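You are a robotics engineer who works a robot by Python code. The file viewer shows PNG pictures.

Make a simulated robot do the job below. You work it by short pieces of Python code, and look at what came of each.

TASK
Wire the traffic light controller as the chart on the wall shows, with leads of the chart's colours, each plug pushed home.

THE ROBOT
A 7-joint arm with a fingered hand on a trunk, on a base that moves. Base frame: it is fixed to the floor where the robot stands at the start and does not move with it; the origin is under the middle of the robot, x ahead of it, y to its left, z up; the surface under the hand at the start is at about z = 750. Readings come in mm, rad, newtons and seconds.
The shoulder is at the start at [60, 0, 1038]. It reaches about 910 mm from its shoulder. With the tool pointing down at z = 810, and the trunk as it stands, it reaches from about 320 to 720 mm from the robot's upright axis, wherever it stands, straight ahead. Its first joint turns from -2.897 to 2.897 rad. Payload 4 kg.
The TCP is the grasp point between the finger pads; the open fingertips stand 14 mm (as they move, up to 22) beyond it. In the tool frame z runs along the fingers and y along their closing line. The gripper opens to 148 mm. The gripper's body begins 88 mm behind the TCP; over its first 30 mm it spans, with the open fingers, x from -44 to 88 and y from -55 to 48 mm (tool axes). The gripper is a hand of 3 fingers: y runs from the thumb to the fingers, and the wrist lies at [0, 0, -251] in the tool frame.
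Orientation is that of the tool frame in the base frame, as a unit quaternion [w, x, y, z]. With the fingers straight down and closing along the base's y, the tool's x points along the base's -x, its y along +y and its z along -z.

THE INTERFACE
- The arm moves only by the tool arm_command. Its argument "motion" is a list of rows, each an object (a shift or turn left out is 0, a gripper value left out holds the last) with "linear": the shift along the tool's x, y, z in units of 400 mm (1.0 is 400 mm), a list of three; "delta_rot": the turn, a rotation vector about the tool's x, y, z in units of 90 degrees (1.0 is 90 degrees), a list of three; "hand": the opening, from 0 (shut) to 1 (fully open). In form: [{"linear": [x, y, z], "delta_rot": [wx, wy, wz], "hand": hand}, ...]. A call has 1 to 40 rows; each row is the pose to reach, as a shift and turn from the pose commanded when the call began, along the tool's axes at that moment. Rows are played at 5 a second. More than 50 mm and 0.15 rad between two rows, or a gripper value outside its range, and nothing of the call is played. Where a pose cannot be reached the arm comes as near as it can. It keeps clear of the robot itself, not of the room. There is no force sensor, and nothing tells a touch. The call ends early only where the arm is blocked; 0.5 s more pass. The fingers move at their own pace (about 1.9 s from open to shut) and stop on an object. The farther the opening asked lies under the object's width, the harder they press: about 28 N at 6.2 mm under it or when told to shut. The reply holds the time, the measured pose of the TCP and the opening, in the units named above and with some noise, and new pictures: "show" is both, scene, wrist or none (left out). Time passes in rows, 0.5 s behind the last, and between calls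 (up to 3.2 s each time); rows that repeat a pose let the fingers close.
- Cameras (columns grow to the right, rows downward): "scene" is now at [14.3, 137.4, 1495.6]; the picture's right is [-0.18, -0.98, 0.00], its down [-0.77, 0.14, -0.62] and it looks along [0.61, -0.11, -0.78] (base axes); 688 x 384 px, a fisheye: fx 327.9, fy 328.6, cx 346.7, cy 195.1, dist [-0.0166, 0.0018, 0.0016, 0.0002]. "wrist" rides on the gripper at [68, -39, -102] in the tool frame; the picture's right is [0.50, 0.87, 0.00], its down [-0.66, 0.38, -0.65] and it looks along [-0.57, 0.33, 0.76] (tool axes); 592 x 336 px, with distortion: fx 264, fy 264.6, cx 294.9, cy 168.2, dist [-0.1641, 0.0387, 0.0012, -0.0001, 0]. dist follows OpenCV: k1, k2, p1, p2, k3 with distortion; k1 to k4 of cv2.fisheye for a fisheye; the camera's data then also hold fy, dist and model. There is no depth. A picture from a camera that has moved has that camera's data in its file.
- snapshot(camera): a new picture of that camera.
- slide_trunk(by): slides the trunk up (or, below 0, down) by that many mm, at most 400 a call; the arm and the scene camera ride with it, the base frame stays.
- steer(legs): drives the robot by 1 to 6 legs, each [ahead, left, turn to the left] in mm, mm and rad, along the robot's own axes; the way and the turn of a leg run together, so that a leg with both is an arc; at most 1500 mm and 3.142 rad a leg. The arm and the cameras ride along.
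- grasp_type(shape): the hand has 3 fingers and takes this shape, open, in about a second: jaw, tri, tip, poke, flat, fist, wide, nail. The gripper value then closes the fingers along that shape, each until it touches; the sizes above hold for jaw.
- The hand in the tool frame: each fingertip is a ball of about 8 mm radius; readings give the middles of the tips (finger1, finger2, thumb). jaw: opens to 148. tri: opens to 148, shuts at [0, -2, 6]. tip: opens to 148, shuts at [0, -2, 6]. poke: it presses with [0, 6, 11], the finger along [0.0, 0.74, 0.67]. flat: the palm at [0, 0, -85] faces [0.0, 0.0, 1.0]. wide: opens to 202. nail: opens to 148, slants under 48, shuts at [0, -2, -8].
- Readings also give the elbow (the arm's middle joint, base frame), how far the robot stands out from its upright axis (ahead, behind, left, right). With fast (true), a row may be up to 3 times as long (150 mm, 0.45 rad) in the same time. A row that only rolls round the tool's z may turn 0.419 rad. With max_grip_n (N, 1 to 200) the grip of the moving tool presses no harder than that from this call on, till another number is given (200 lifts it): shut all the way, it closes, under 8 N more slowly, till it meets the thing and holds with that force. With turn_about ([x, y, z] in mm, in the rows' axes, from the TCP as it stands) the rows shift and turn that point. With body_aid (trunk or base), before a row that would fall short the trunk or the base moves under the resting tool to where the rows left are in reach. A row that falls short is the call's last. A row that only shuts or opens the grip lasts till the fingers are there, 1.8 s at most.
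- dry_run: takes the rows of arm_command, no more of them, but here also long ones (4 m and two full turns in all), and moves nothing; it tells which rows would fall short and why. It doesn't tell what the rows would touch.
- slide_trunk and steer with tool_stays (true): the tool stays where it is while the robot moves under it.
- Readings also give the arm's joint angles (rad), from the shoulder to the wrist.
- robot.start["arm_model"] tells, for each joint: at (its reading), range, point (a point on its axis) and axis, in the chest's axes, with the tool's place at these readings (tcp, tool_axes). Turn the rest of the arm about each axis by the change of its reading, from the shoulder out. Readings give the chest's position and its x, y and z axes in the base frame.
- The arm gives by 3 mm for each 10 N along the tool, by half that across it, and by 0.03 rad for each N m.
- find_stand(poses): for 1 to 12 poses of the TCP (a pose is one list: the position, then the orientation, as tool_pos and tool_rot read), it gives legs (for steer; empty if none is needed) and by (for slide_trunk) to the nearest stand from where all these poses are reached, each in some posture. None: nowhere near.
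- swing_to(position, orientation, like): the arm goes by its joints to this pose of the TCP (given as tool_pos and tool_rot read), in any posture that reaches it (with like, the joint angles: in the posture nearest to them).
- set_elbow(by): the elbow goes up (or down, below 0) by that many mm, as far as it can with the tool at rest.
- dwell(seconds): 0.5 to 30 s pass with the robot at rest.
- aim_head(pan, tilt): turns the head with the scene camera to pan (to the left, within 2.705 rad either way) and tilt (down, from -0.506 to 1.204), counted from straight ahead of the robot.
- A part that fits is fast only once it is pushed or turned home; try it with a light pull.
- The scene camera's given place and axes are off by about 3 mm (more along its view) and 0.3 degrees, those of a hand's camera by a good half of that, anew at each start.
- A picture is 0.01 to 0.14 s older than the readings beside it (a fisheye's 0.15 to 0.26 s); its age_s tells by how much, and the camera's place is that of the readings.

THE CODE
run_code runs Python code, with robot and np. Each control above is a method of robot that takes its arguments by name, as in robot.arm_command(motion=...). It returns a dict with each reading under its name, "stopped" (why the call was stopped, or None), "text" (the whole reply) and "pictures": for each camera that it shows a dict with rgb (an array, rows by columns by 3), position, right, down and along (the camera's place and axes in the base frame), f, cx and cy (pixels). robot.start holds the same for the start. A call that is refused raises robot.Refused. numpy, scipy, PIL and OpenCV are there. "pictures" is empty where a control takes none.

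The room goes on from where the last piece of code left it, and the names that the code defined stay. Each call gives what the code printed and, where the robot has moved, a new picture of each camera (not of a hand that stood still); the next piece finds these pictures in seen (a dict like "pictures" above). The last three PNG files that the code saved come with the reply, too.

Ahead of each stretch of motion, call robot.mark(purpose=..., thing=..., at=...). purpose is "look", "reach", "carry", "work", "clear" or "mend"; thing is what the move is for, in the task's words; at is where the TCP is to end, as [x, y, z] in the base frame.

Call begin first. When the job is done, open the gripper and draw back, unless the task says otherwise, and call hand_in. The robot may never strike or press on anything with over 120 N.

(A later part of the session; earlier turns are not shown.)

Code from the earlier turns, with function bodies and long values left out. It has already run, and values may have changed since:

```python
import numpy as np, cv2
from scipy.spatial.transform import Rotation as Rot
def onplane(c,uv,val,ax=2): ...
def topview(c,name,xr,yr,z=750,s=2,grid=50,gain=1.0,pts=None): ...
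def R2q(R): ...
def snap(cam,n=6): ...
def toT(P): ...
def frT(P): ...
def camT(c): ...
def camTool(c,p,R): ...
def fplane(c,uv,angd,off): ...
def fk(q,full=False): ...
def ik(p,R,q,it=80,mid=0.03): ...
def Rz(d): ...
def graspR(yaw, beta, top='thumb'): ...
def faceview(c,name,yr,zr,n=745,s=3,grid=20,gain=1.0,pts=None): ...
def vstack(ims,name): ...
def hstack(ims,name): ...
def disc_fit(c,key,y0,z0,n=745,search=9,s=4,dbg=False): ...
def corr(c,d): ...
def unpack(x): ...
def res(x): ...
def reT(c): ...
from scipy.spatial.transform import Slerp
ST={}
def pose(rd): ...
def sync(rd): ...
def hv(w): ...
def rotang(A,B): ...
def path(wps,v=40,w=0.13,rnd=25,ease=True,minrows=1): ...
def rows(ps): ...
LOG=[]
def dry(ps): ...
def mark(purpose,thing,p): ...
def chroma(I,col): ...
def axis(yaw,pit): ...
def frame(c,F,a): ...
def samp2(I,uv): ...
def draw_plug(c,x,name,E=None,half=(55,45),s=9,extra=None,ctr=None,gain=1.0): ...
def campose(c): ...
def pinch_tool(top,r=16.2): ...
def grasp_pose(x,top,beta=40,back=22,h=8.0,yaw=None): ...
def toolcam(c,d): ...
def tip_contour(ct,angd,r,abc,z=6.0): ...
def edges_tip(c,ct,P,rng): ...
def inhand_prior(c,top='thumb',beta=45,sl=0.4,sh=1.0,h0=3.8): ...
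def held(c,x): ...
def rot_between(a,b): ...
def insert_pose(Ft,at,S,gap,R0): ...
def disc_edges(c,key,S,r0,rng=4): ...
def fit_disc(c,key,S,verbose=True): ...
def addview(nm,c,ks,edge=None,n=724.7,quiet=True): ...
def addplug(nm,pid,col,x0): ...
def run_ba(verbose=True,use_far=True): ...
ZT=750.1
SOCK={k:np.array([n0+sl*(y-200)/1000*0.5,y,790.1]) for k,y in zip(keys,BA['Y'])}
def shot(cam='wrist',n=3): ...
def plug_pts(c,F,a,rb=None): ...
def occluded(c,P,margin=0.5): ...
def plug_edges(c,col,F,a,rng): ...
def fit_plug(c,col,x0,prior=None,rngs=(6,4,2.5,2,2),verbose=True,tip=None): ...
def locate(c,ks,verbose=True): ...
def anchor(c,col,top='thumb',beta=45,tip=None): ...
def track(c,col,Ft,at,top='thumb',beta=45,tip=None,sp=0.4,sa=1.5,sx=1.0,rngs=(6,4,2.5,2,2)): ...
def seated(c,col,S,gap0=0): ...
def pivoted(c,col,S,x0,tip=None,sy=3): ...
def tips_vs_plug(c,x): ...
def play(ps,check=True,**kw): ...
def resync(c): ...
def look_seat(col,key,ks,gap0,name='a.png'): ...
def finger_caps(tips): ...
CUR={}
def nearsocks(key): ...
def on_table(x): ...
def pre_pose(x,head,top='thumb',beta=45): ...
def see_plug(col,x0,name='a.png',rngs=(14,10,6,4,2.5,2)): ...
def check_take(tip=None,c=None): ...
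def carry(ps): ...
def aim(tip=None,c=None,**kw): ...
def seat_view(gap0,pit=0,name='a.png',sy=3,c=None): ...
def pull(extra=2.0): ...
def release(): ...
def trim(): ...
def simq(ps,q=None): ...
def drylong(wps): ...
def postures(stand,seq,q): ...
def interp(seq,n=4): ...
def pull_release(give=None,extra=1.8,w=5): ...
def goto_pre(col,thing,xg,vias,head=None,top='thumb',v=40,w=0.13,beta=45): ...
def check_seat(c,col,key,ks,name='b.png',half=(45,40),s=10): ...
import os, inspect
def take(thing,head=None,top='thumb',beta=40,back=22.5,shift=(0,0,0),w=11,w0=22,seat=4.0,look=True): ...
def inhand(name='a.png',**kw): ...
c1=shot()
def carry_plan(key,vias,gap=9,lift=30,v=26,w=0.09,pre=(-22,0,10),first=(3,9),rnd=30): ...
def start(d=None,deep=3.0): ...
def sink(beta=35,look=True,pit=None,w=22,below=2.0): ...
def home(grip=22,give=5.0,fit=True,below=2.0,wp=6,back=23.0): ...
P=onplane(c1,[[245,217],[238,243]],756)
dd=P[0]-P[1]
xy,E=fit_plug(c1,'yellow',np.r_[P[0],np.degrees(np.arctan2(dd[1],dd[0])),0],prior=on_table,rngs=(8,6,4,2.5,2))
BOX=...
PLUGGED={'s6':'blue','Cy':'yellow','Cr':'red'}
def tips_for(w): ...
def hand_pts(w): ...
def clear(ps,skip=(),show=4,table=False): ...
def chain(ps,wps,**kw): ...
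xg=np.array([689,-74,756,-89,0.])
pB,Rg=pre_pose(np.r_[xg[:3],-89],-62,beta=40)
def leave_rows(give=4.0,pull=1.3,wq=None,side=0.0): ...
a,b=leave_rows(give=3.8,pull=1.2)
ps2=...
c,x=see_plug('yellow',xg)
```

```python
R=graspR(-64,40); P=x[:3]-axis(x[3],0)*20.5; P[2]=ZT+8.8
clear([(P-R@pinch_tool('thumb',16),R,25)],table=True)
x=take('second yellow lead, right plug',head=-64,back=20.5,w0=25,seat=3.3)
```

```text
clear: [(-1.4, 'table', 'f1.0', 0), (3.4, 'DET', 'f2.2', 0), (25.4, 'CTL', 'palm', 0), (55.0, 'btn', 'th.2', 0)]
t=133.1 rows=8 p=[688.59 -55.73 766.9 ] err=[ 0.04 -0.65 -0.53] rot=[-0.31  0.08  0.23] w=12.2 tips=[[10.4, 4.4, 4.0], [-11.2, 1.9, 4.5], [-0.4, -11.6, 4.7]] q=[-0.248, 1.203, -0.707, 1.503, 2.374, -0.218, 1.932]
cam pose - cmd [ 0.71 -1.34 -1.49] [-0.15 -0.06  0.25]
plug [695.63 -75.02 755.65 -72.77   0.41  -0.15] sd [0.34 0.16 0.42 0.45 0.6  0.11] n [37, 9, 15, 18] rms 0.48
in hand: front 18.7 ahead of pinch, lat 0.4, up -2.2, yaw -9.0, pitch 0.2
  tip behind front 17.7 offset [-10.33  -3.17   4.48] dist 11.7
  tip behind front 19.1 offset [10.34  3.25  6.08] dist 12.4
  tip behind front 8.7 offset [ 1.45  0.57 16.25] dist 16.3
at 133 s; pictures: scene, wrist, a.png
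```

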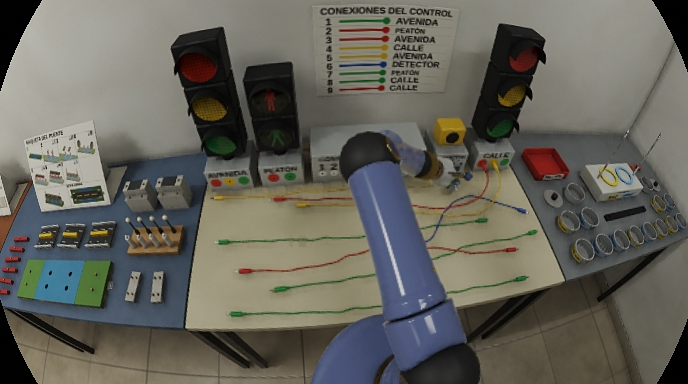

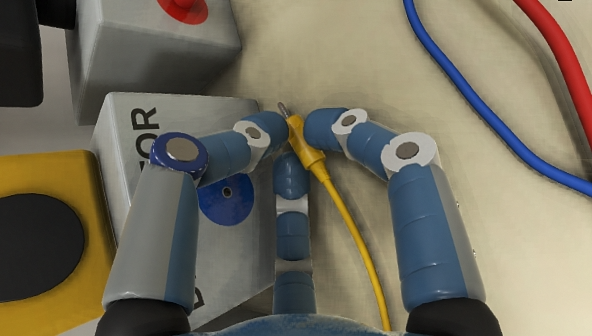

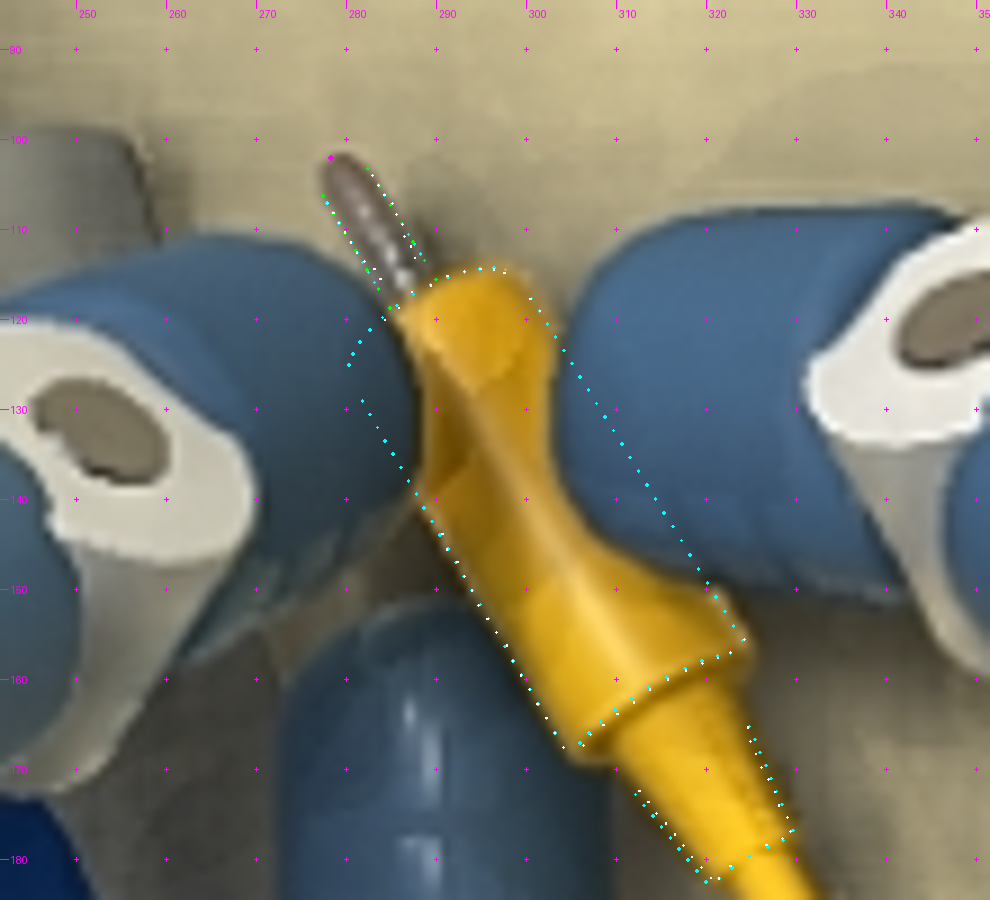

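```python
def Rx(d): return Rot.from_euler('x',d,degrees=True).as_matrix()
def GR(beta,head=0): return Rx(CUR.get('roll',0))@graspR(head,beta,CUR['top'])
for roll in (0,-12,-18,-25):
    CUR['roll']=roll; R=GR(35); print('roll',roll)
    for w,back in ((8.6,20),(18,24)):
        p=SOCK['s5']+[-back,0,0]-R@pinch_tool('thumb',(w+16)/2); clear([(p,R,w)],show=3)
def carry_plan(key,vias,gap=9,lift=30,v=26,w=0.09,pre=(-22,0,10),first=(3,9),rnd=30,roll=0):
    top,beta=CUR['top'],CUR['beta']; a=graspR(0,beta,top)@CUR['at']; CUR['roll']=roll
    R0=GR(beta,-np.degrees(np.arctan2(a[1],a[0])))
    pI,RI=insert_pose(CUR['Ft'],CUR['at'],SOCK[key]+[-0.7,0,0],gap,R0); CUR['key']=key
    pI=pI+[1.2,1.2,1.7]
    p0,R0=ST['p'].copy(),ST['R']; ps=[(p0+[0,0,z],R0,CUR['w']) for z in first]
    wps=[(p0+(lift if np.ndim(lift) else [0,0,lift]),R0,CUR['w'])]+[(np.array(p,float),graspR(h,b,t[0] if t else top),None) for p,h,b,*t in vias]+[(pI+pre,RI,None),(pI,RI,None)]
    ps+=chain(ps,wps,v=v,w=w,rnd=rnd); CUR['pI']=pI
    return ps
ps=carry_plan('s5',[([600,30,815],-40,42),([590,160,832],-8,42)],lift=np.array([-12,0,28.]),roll=-18,pre=(-25,0,14))
print(len(ps)); clear(ps,table=True); dry(ps); print(simq(ps)[::3])
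R=GR(35); p=SOCK['s5']+[-20,0,-9]-R@pinch_tool('thumb',14)
q=simq(ps+[(p,R,11)]*2)[-1]; print(q)
```

```text
roll 0
clear: [(-2.7, 's6', 'f1.1', 0), (0.2, 'CTL', 'th.0', 0), (154.2, 'DET', 'cam', 0)]
clear: [(-4.3, 's6', 'f1.1', 0), (0.1, 'CTL', 'th.0', 0), (156.2, 'DET', 'cam', 0)]
roll -12
clear: [(0.2, 'CTL', 'th.0', 0), (0.5, 's6', 'f1.1', 0), (157.9, 'PEA', 'f2.2', 0)]
clear: [(-0.1, 's6', 'f1.1', 0), (0.1, 'CTL', 'th.0', 0), (157.2, 'PEA', 'f2.2', 0)]
roll -18
clear: [(0.2, 'CTL', 'th.0', 0), (2.8, 's6', 'f1.1', 0), (157.6, 'PEA', 'f2.2', 0)]
clear: [(0.1, 'CTL', 'th.0', 0), (2.6, 's6', 'f1.0', 0), (156.9, 'PEA', 'f2.2', 0)]
roll -25
clear: [(0.2, 'CTL', 'th.0', 0), (5.2, 's6', 'f1.0', 0), (151.0, 'PEA', 'palm', 0)]
clear: [(0.1, 'CTL', 'th.0', 0), (4.8, 's6', 'f1.0', 0), (152.0, 'PEA', 'palm', 0)]
22
clear: [(2.8, 'table', 'f1.0', 0), (5.5, 'DET', 'f2.2', 0), (11.4, 's6', 'f1.0', 21), (19.6, 'CTL', 'th.0', 21)]
22 rows; every row is in reach
fingertips at the last pose, as now bent (base frame): [[710.0, -43.0, 796.0], [715.0, -19.0, 789.0], [726.0, -30.0, 806.0]]
[[-0.23  1.18 -0.67  1.5   2.3  -0.24  1.98  0.  ]
 [-0.26  1.09 -0.68  1.62  2.11 -0.21  2.12  0.  ]
 [-0.67  1.3  -1.17  1.99  2.26  0.4   2.12  0.  ]
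 [-0.82  1.3  -1.24  2.23  2.47  0.7   1.78  0.  ]
 [-0.89  1.23 -1.24  2.33  2.52  0.88  1.52  0.  ]
 [-0.94  1.18 -1.21  2.33  2.53  0.94  1.31  0.  ]
 [-0.98  1.24 -1.18  2.2   2.54  0.84  1.15  0.  ]
 [-0.92  1.27 -1.13  2.05  2.55  0.76  1.1   0.  ]]
[-0.98  1.43 -1.13  2.    2.83  0.68  1.15  0.  ]
at 133 s; pictures: scene, wrist
```

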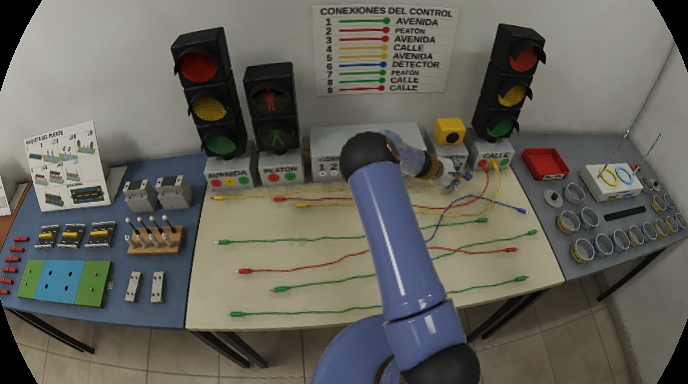

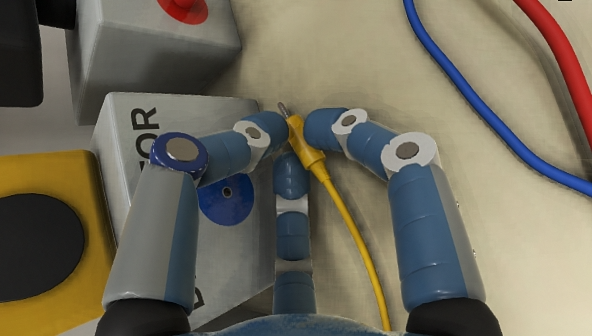

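```python
def tail(ps,beta=35):
    R=GR(beta); S=SOCK[CUR['key']]; w=11
    f=lambda n,z:(S+[n+1,1.2,z+1.7]-R@pinch_tool(CUR['top'],14),R,w)
    return [(ps[-1][0]+[12,0,0],ps[-1][1],w),(0.5*(ps[-1][0]+[12,0,0]+f(-33,-10)[0]),Slerp([0,1],Rot.from_matrix([ps[-1][1],R]))(0.5).as_matrix(),w),f(-33,-11),f(-33,-2),f(-22,-2),f(-12,-3)]
ps=carry_plan('s5',[([600,30,815],-40,42),([590,160,832],-8,42)],lift=np.array([-12,0,28.]),roll=-15,pre=(-25,0,14))
r_=dry(ps+tail(ps))
if 'every row is in reach' in r_['text']:
    CUR['ks']=['s4','s5','s6','s7']; d=carry(ps)
```

```text
28 rows; every row is in reach
fingertips at the last pose, as now bent (base frame): [[737.0, -54.0, 791.0], [746.0, -30.0, 785.0], [753.0, -43.0, 803.0]]
t=138.0 rows=22 p=[679.02 216.06 800.6 ] err=[-0.45 -1.89 -1.42] rot=[0.13 0.18 0.15] w=11.5 tips=[[11.4, 6.9, 6.0], [-12.4, 6.4, 5.3], [0.5, -12.9, 6.2]] q=[-0.958, 1.419, -1.26, 2.061, 2.501, 0.925, 1.325]
cam pose - cmd [-1.34 -2.81 -3.35] [0.07 0.25 0.13]
sockets shift [-1.27 -1.02 -1.69  0.04] sd [0.11 0.05 0.17 0.03] [('s5', 48), ('s6', 28), ('s7', 23)] expected [-0.44 -0.46 -0.96]
plug [697.78 212.39 788.18  -0.5   -0.36  -0.01] sd [0.38 0.56 0.68 1.17 1.43 0.21] n [13, 0, 5, 0] rms 0.95
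in hand: front 19.5 ahead of pinch, lat 0.1, up -1.6, yaw -9.6, pitch -0.0
hole - pin tip [8.49 1.31 0.32] plug yaw,pitch [-0.5  -0.36]
at 138 s; pictures: scene, wrist, a.png
```

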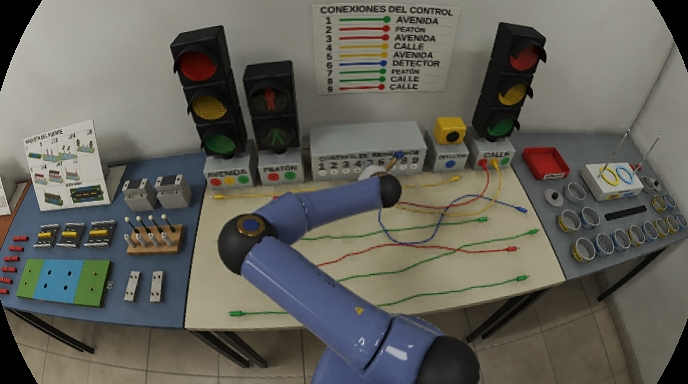

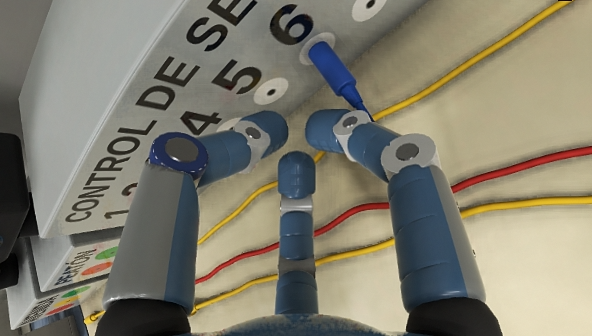

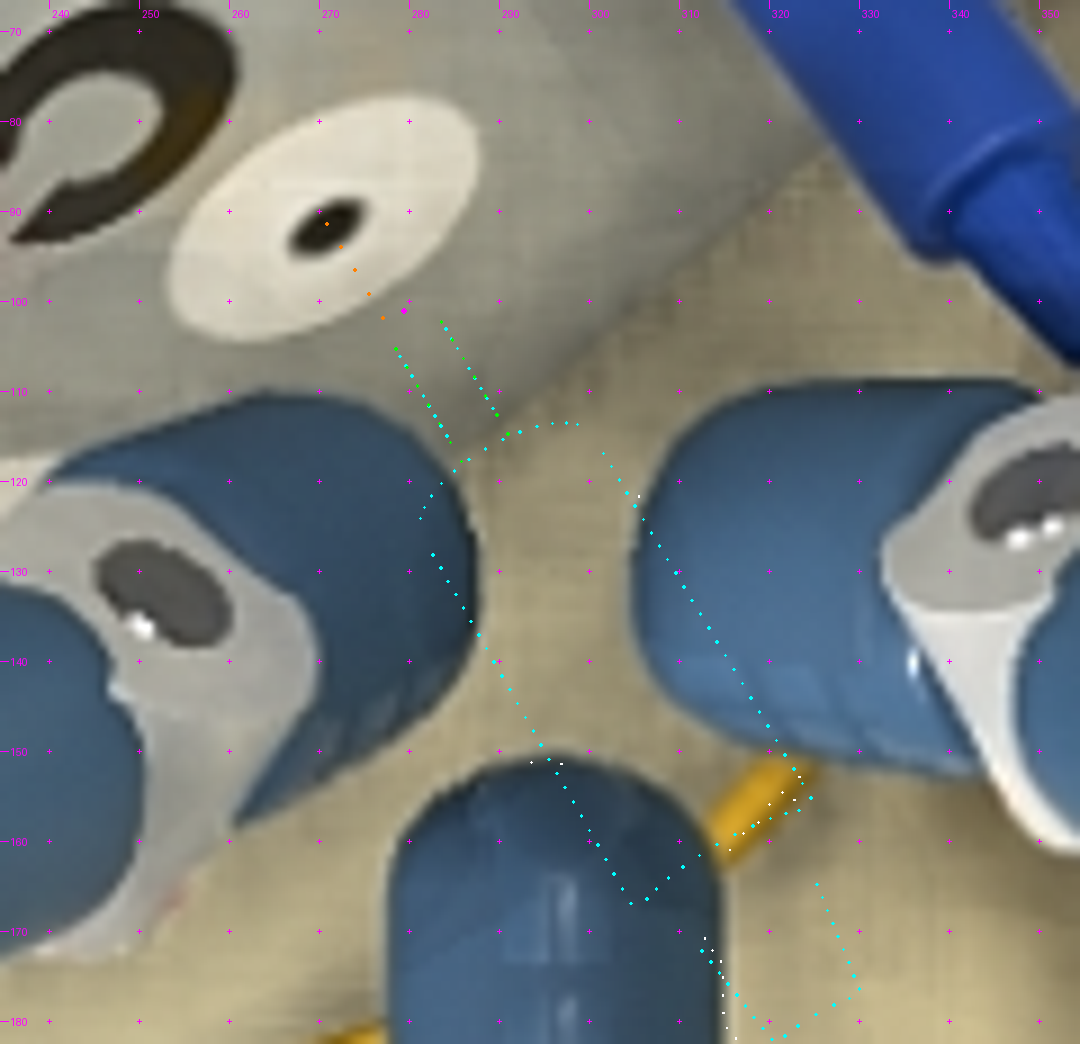

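```python
cs=shot('scene',6)
topview(cs,'a.png',(540,740),(-200,100),z=755,s=4,grid=20,gain=1.3)
for l in LOG[-8:]: print(l[0],l[5])
```

```text
121.6 [[9.0, 4.2, 4.6], [-11.7, 4.9, 4.5], [0.8, -8.0, 3.0]]
124.0 [[14.8, 9.0, 6.2], [-15.9, 8.8, 5.8], [-0.4, -18.5, 6.3]]
125.2 [[11.1, 5.1, 4.3], [-11.6, 4.4, 3.8], [0.1, -8.8, 2.1]]
126.3 [[11.1, 5.1, 4.3], [-9.6, 6.1, 4.4], [0.3, -5.4, 1.2]]
126.9 [[11.1, 5.1, 4.3], [-10.0, 5.6, 3.4], [0.3, -5.4, 1.2]]
130.2 [[18.6, 9.8, 5.5], [-17.7, 9.7, 5.8], [0.3, -20.8, 6.0]]
133.1 [[10.4, 4.4, 4.0], [-11.2, 1.9, 4.5], [-0.4, -11.6, 4.7]]
138.0 [[11.4, 6.9, 6.0], [-12.4, 6.4, 5.3], [0.5, -12.9, 6.2]]
at 138 s; pictures: a.png
```

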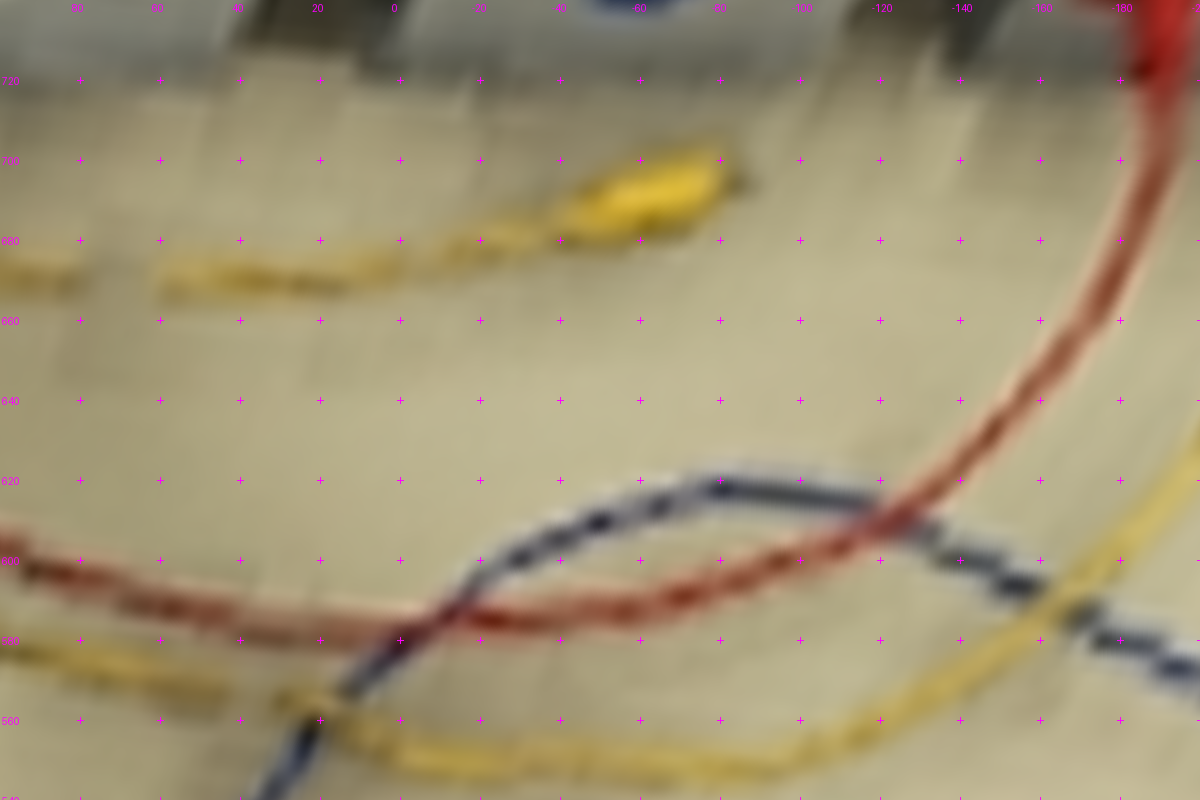

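```python
_shot1=shot
def shot(cam='wrist',n=3):
    if cam=='wrist':   # wait until the fingers are at rest
        prev=None
        for i in range(8):
            a=robot.snapshot(camera='wrist')['pictures']['wrist']['rgb'][90:200,240:360].astype(np.float32)
            a=cv2.GaussianBlur(a,(0,0),1.2)
            if prev is not None and np.percentile(abs(a-prev),99)<7: break
            prev=a
    return _shot1(cam,n)
def take(thing,head=None,top='thumb',beta=40,back=22.5,shift=(0,0,0),w=11,w0=22,seat=2.6,look=True):
    c,x=CUR['c'],CUR['x']; head=x[3] if head is None else head; R=graspR(head,beta,top)
    off=c['tp']-c['cp']; off[2]=0.5*(off[2]+(c['rp']-c['cp'])[2])
    P=x[:3]-axis(x[3],0)*back+shift; P[2]=ZT+8.3; P-=off
    pc=P-R@pinch_tool(top,14.3)
    def at(wd,dz=0):
        p=pc.copy(); p[2]=(P-R@pinch_tool(top,(wd+16)/2))[2]+dz; return p
    pa=at(w0); pg=at(w,-seat); CUR['roll']=0
    mark('reach',thing,pg); CUR.update(top=top,beta=beta,thing=thing,w=w,seat=seat)
    ps=path([(pa+[0,0,6]-R[:,2]*3,R,w0),(pa,R,w0)],v=13,rnd=4)+[(at(16),R,16),(at(w,-0.4),R,w),(pg,R,w)]
    play(ps,max_grip_n=7)
    if look: return check_take()
def lift_check(z=(3,7,11)):
    p0=ST['p'].copy(); R=ST['R']; mark('carry',CUR['thing'],p0+[0,0,z[-1]])
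    play([(p0+[0,0,v],R,CUR['w']) for v in z])
    c=shot(); x,E=track(c,CUR['col'],CUR['Ft'],CUR['at'],CUR['top'],CUR['beta'],sp=1.5,sa=3,rngs=(10,6,4,2.5,2))
    draw_plug(c,x,'b.png',E,half=(55,50),s=7,gain=1.3,ctr=(297,135)); print('plug height over table',round(x[2]-ZT-6,1)); CUR['cl'],CUR['xl']=c,x
    return x[2]-ZT-6>3.5
xg=np.array([696,-77,756,-75,0.]); pB,Rg=pre_pose(xg,-66,beta=40)
ps=path([(ST['p']+[-22,4,22],ST['R'],11),(np.array([640,120,832.]),graspR(-20,42),22),(np.array([660,10,815.]),graspR(-58,40),22),(pB,Rg,22)],v=38,w=0.13,rnd=35)
clear(ps); mark('mend','second yellow lead, right plug',pB); play(ps); CUR['ks']=None
c,x=see_plug('yellow',xg)
```

```text
clear: [(7.4, 'DET', 'f2.1', 13), (17.4, 'CTL', 'f2.2', 12), (17.9, 's6', 'f1.0', 0), (56.8, 'btn', 'f2.2', 13)]
t=141.2 rows=14 p=[683.96 -42.2  792.3 ] err=[-0.34  0.05 -1.14] rot=[ 0.05  0.29 -0.08] w=21.5 tips=[[17.6, 9.3, 6.1], [-16.1, 9.4, 7.0], [-0.7, -19.3, 6.1]] q=[-0.236, 1.103, -0.632, 1.525, 2.32, -0.326, 1.937]
cam pose - cmd [-0.35 -0.77 -2.84] [ 0.17  0.31 -0.05]
plug [690.31 -74.51 755.22 -75.73  -0.09  -0.14] sd [0.27 0.22 0.39 0.47 0.68 0.13] n [30, 13, 2, 18] rms 0.37
at 141 s; pictures: scene, wrist, a.png
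```

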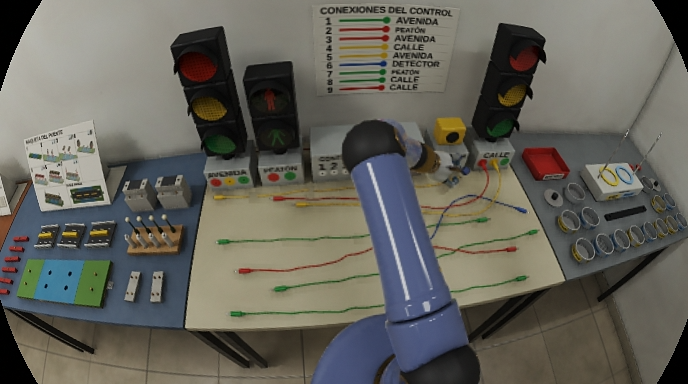

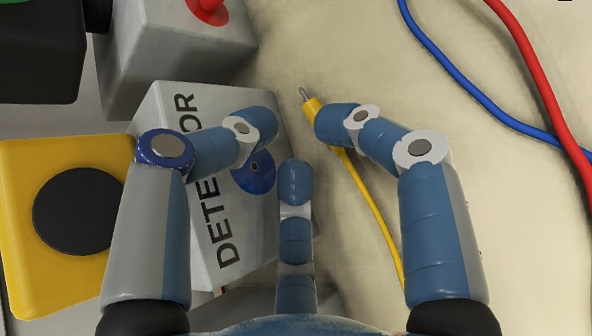

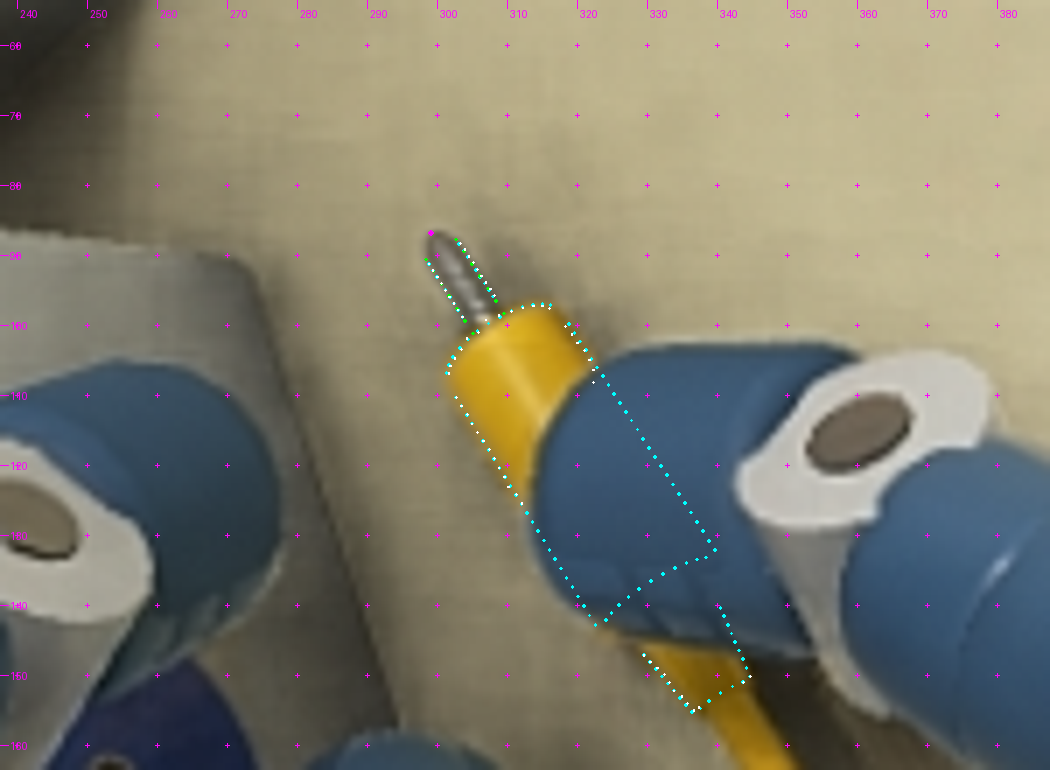

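```python
R=graspR(-71,40); P=x[:3]-axis(x[3],0)*22; P[2]=ZT+8.8
clear([(P-R@pinch_tool('thumb',14.3),R,22)])
x=take('second yellow lead, right plug',head=-71,back=22)
print(lift_check())
```

```text
clear: [(0.2, 'DET', 'f2.2', 0), (18.2, 'CTL', 'palm', 0), (56.1, 'btn', 'palm', 0), (69.2, 'CAL', 'th.0', 0)]
t=143.0 rows=7 p=[685.73 -53.16 766.5 ] err=[ 0.5  -0.74 -0.32] rot=[-0.02  0.19 -0.11] w=15.1 tips=[[10.9, 4.0, 4.9], [-11.1, 2.4, 4.5], [-0.5, -9.5, 3.3]] q=[-0.182, 1.178, -0.581, 1.415, 2.37, -0.424, 1.951]
cam pose - cmd [ 1.84  0.08 -0.3 ] [ 0.07  0.12 -0.06]
plug [692.82 -75.27 756.04 -76.1    0.62  -0.1 ] sd [0.34 0.21 0.43 0.43 0.6  0.11] n [33, 10, 12, 18] rms 0.46
in hand: front 22.7 ahead of pinch, lat 0.0, up -2.5, yaw -5.0, pitch 0.7
  tip behind front 21.5 offset [-10.52  -2.55   4.51] dist 11.7
  tip behind front 22.7 offset [10.81  2.74  5.97] dist 12.6
  tip behind front 14.9 offset [ 1.12  0.45 15.78] dist 15.8
t=144.1 rows=3 p=[682.57 -54.11 776.8 ] err=[-2.67 -1.69 -1.02] rot=[-0.02  0.19 -0.11] w=14.6 tips=[[10.6, 3.9, 2.6], [-10.0, 2.7, 4.1], [-0.1, -8.5, 3.1]] q=[-0.182, 1.15, -0.579, 1.433, 2.367, -0.428, 1.937]
cam pose - cmd [-0.48 -1.95 -1.03] [0.05 0.14 0.02]
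plug [691.   -76.78 765.59 -73.81   2.72  -0.13] sd [0.54 0.34 0.68 0.85 1.34 0.13] n [34, 9, 9, 18] rms 0.51
in hand: front 22.0 ahead of pinch, lat -0.3, up -4.2, yaw -2.8, pitch 2.8
plug height over table 9.5
True
at 144 s; pictures: scene, wrist, a.png, b.png
```

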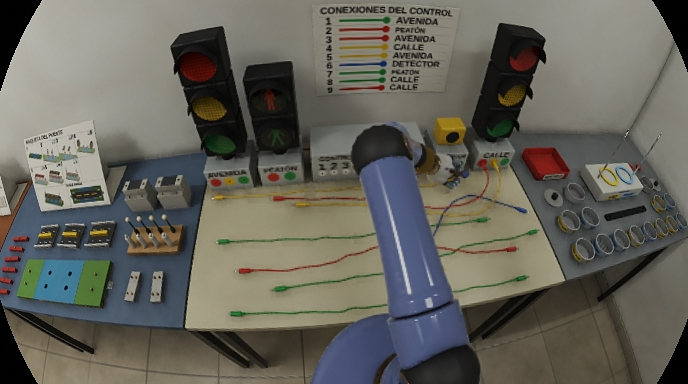

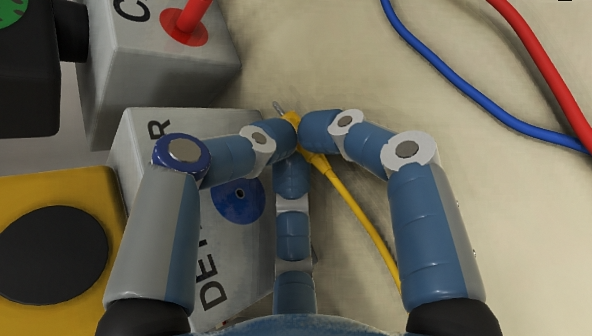

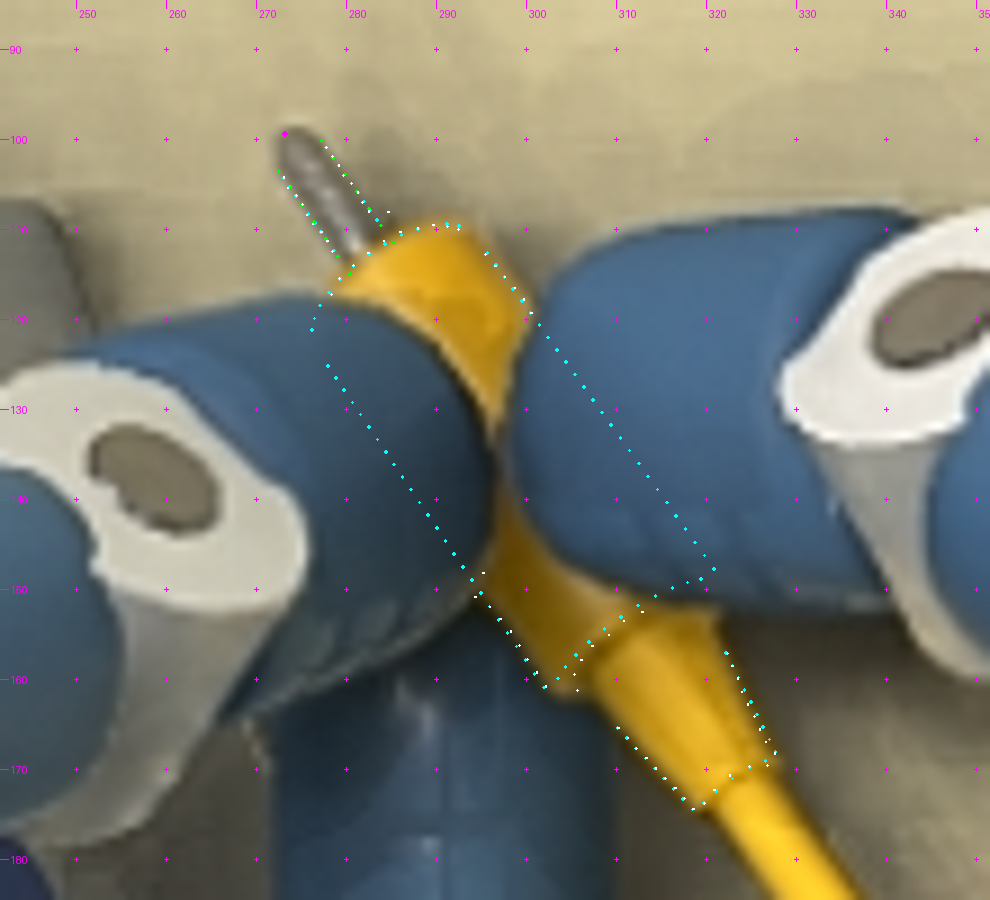

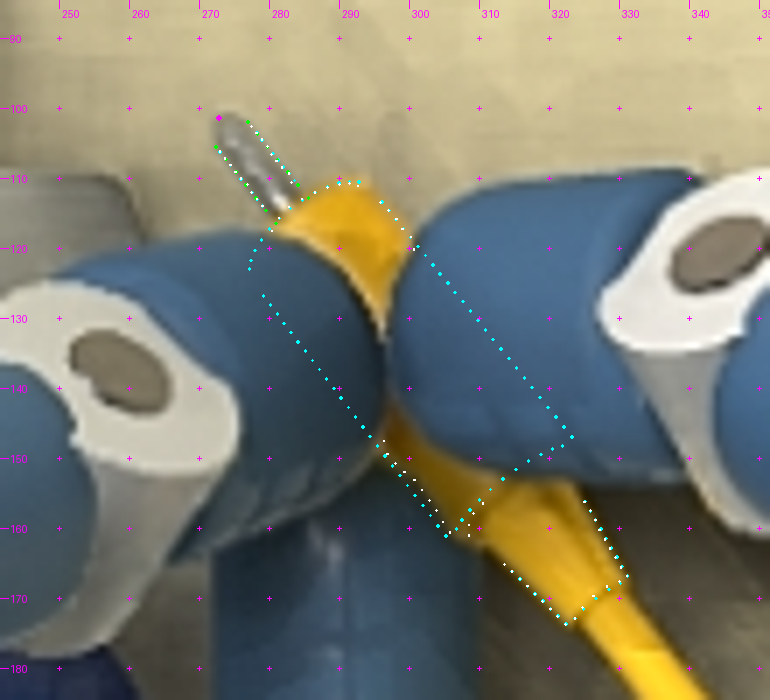

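```python
p0=ST['p'].copy(); R=graspR(-58,40); pT=np.array([662,-45,p0[2]-7.5])
mark('mend','second yellow lead, right plug',pT)
ps=path([(np.array([666,-46,p0[2]-3]),R,11),(pT,R,11)],v=14,w=0.08,rnd=6)+[(pT,R,22),(pT+[0,0,7]-R[:,2]*5,R,22)]
play(ps)
a_=axis(-60,0); c,x=see_plug('yellow',np.r_[pT[:2]+a_[:2]*23.5,756,-62,0])
```

```text
t=146.6 rows=8 p=[658.18 -42.49 779.3 ] err=[-1.79 -0.74 -1.23] rot=[ 0.15  0.06 -0.22] w=22.9 tips=[[16.8, 9.6, 5.6], [-17.0, 9.2, 5.4], [-0.4, -18.6, 6.1]] q=[-0.412, 1.208, -0.897, 1.726, 2.251, 0.033, 2.094]
cam pose - cmd [-0.73 -2.44 -2.62] [ 0.14  0.05 -0.12]
plug [668.47 -73.14 755.39 -73.14   0.08  -0.15] sd [0.3  0.16 0.37 0.47 0.65 0.09] n [54, 13, 10, 18] rms 0.3
at 147 s; pictures: scene, wrist, a.png
```

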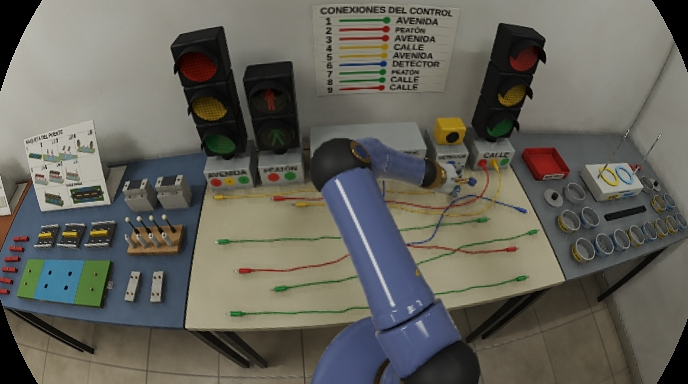

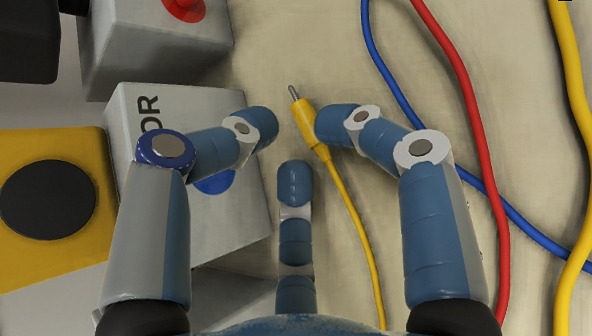

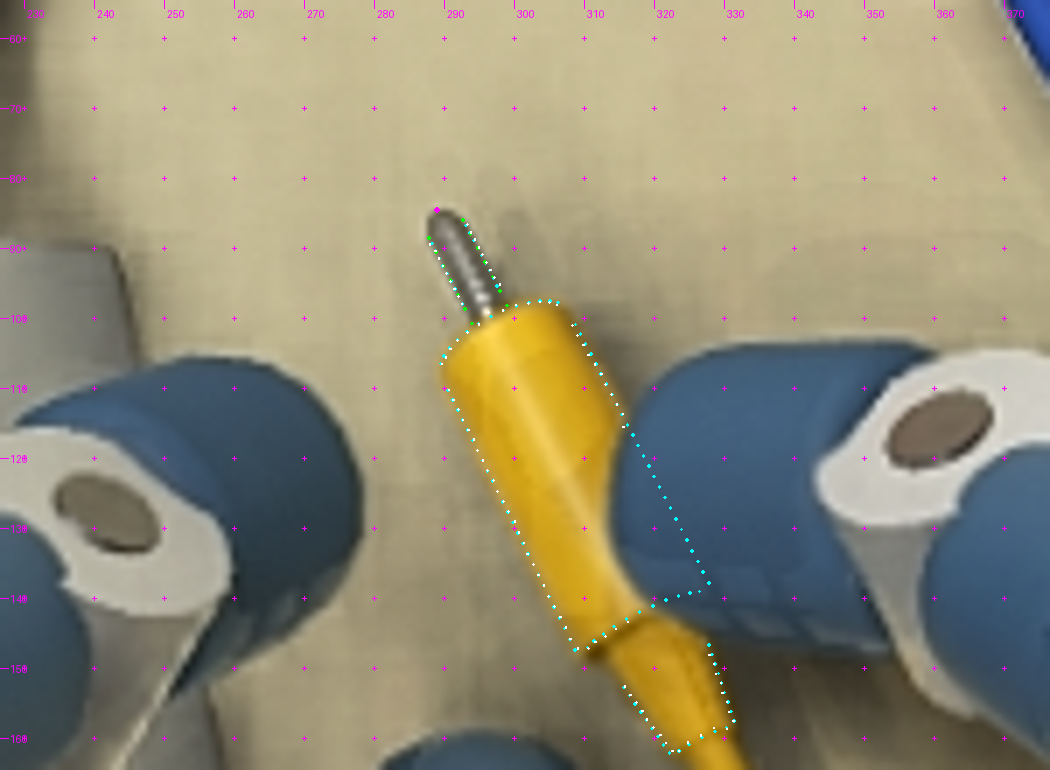

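```python
def take(thing,head=None,top='thumb',beta=40,back=22.5,shift=(0,0,0),w=11,w0=22,seat=3.3,look=True,z0=8.8):
    c,x=CUR['c'],CUR['x']; head=x[3] if head is None else head; R=graspR(head,beta,top)
    off=0.5*(c['tp']+c['rp'])-c['cp']; off[:2]=(c['tp']-c['cp'])[:2]
    P=x[:3]-axis(x[3],0)*back+shift; P[2]=ZT+z0; P-=off
    pg=P-R@pinch_tool(top,16.0); pa=pg.copy(); pa[2]=(P-R@pinch_tool(top,(w0+16)/2))[2]; pg[2]-=seat
    mark('reach',thing,pg); CUR.update(top=top,beta=beta,thing=thing,w=w,seat=seat,roll=0)
    ps=path([(pa+[0,0,6]-R[:,2]*3,R,w0),(pa,R,w0)],v=13,w=0.1,rnd=4)+[(pa,R,w),(0.5*(pa+pg),R,w),(pg,R,w)]
    play(ps,max_grip_n=7)
    if look: return check_take()
x=take('second yellow lead, right plug')
print(lift_check())
```

```text
t=149.5 rows=9 p=[661.   -51.04 767.9 ] err=[-1.84 -1.36  0.39] rot=[-0.14 -0.22 -0.08] w=9.9 tips=[[10.8, 2.5, 5.6], [-12.4, 4.8, 6.4], [0.1, -11.6, 5.2]] q=[-0.225, 1.154, -0.611, 1.511, 2.337, -0.401, 2.037]
cam pose - cmd [-1.81 -0.71 -0.3 ] [-0.04 -0.2   0.1 ]
plug [668.24 -73.39 755.86 -73.39   0.57  -0.1 ] sd [0.35 0.24 0.44 0.41 0.59 0.11] n [34, 7, 12, 13] rms 0.41
in hand: front 23.4 ahead of pinch, lat 0.3, up -3.1, yaw -0.3, pitch 0.5
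  tip behind front 21.3 offset [-10.66  -3.12   6.02] dist 12.6
  tip behind front 22.3 offset [11.58  3.5   3.83] dist 12.7
  tip behind front 12.5 offset [-0.42  0.05 17.04] dist 17.0
t=150.7 rows=3 p=[660.92 -50.54 776.1 ] err=[-1.92 -0.85 -2.41] rot=[-0.08  0.07 -0.07] w=10.4 tips=[[12.2, 10.2, 7.2], [-12.1, 8.7, 6.8], [0.2, -12.8, 5.8]] q=[-0.22, 1.127, -0.604, 1.52, 2.334, -0.412, 2.021]
cam pose - cmd [-0.12 -1.24 -1.61] [ 0.01 -0.21  0.06]
plug [669.18 -73.39 764.97 -73.61   2.28   0.05] sd [0.54 0.36 0.7  0.67 1.07 0.12] n [45, 8, 12, 14] rms 0.42
in hand: front 23.6 ahead of pinch, lat -0.2, up -3.1, yaw -0.5, pitch 2.2
plug height over table 8.9
True
at 152 s; pictures: scene, wrist, a.png, b.png
```

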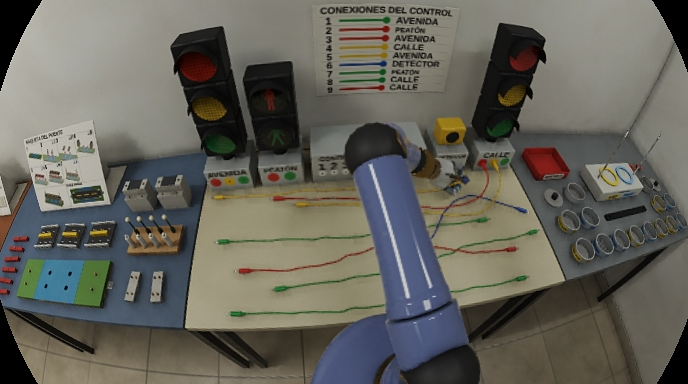

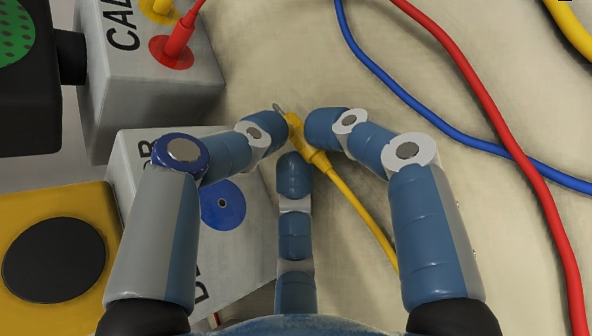

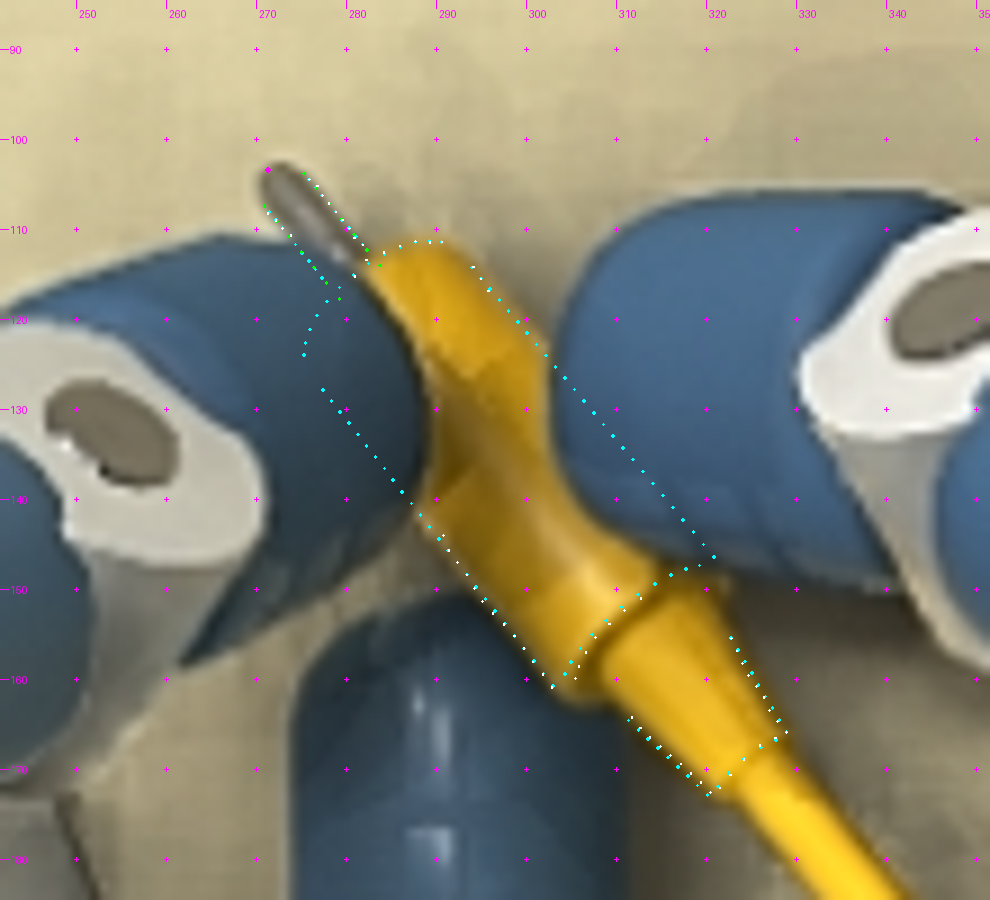

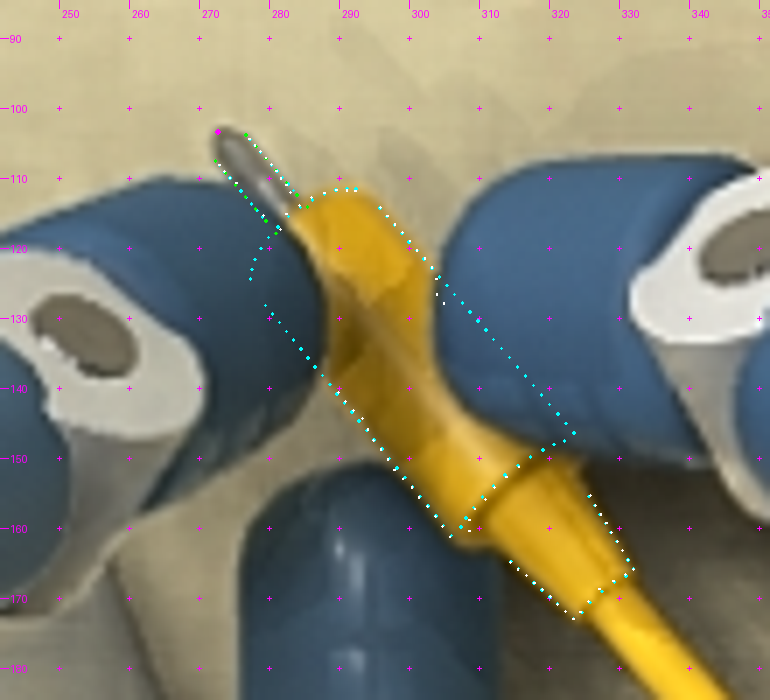

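```python
def carry_plan(key,vias,gap=9,lift=20,v=26,w=0.09,pre=(-22,0,10),rnd=30,roll=0):
    top,beta=CUR['top'],CUR['beta']; CUR['roll']=roll
    F2,a2=held(CUR['cl'],CUR['xl']); Ft=0.5*(CUR['Ft']+F2); at=CUR['at']+a2; at/=np.linalg.norm(at); CUR['Ft'],CUR['at']=Ft,at
    a=graspR(0,beta,top)@at; R0=GR(beta,-np.degrees(np.arctan2(a[1],a[0])))
    pI,RI=insert_pose(Ft,at,SOCK[key]+[-0.7,0,0],gap,R0); CUR['key']=key
    pI=pI+[1.0,1.3,1.7]; p0,R0=ST['p'].copy(),ST['R']
    wps=[(p0+(lift if np.ndim(lift) else [0,0,lift]),R0,CUR['w'])]+[(np.array(p,float),graspR(h,b,t[0] if t else top),None) for p,h,b,*t in vias]+[(pI+pre,RI,None),(pI,RI,None)]
    CUR['pI']=pI
    return path(wps,v=v,w=w,rnd=rnd)
ps=carry_plan('s5',[([595,30,815],-45,42),([590,160,832],-10,42)],lift=np.array([-8,0,16.]),roll=-15,pre=(-25,0,14))
clear(ps); r_=dry(ps+tail(ps))
if 'every row is in reach' in r_['text']:
    CUR['ks']=['s5','s6','s7']; d=carry(ps)
```

```text
clear: [(16.0, 's6', 'f1.0', 19), (23.4, 'CTL', 'th.0', 19), (25.0, 'DET', 'f2.2', 0), (72.5, 'btn', 'f2.2', 0)]
26 rows; every row is in reach
fingertips at the last pose, as now bent (base frame): [[737.0, -53.0, 791.0], [745.0, -32.0, 785.0], [753.0, -42.0, 803.0]]
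t=155.9 rows=20 p=[674.73 218.75 802.4 ] err=[-0.67 -0.26 -1.23] rot=[0.11 0.13 0.1 ] w=10.2 tips=[[12.0, 6.4, 7.2], [-12.0, 6.5, 6.0], [0.2, -12.8, 5.8]] q=[-1.056, 1.504, -1.297, 2.061, 2.496, 0.801, 1.559]
cam pose - cmd [-0.83 -1.28 -3.86] [0.32 0.22 0.21]
sockets shift [-1.56 -0.27 -1.39  0.07] sd [0.27 0.07 0.39 0.04] [('s5', 40), ('s6', 29)] expected [-0.08 -0.51 -1.32]
plug [696.53 214.23 786.6    0.83  -2.05  -0.22] sd [0.21 0.14 0.44 0.3  0.84 0.1 ] n [42, 8, 13, 13] rms 0.6
in hand: front 22.1 ahead of pinch, lat -0.6, up -3.9, yaw 0.6, pitch -0.3
hole - pin tip [ 9.46 -0.1   2.6 ] plug yaw,pitch [ 0.83 -2.05]
at 156 s; pictures: scene, wrist, a.png
```

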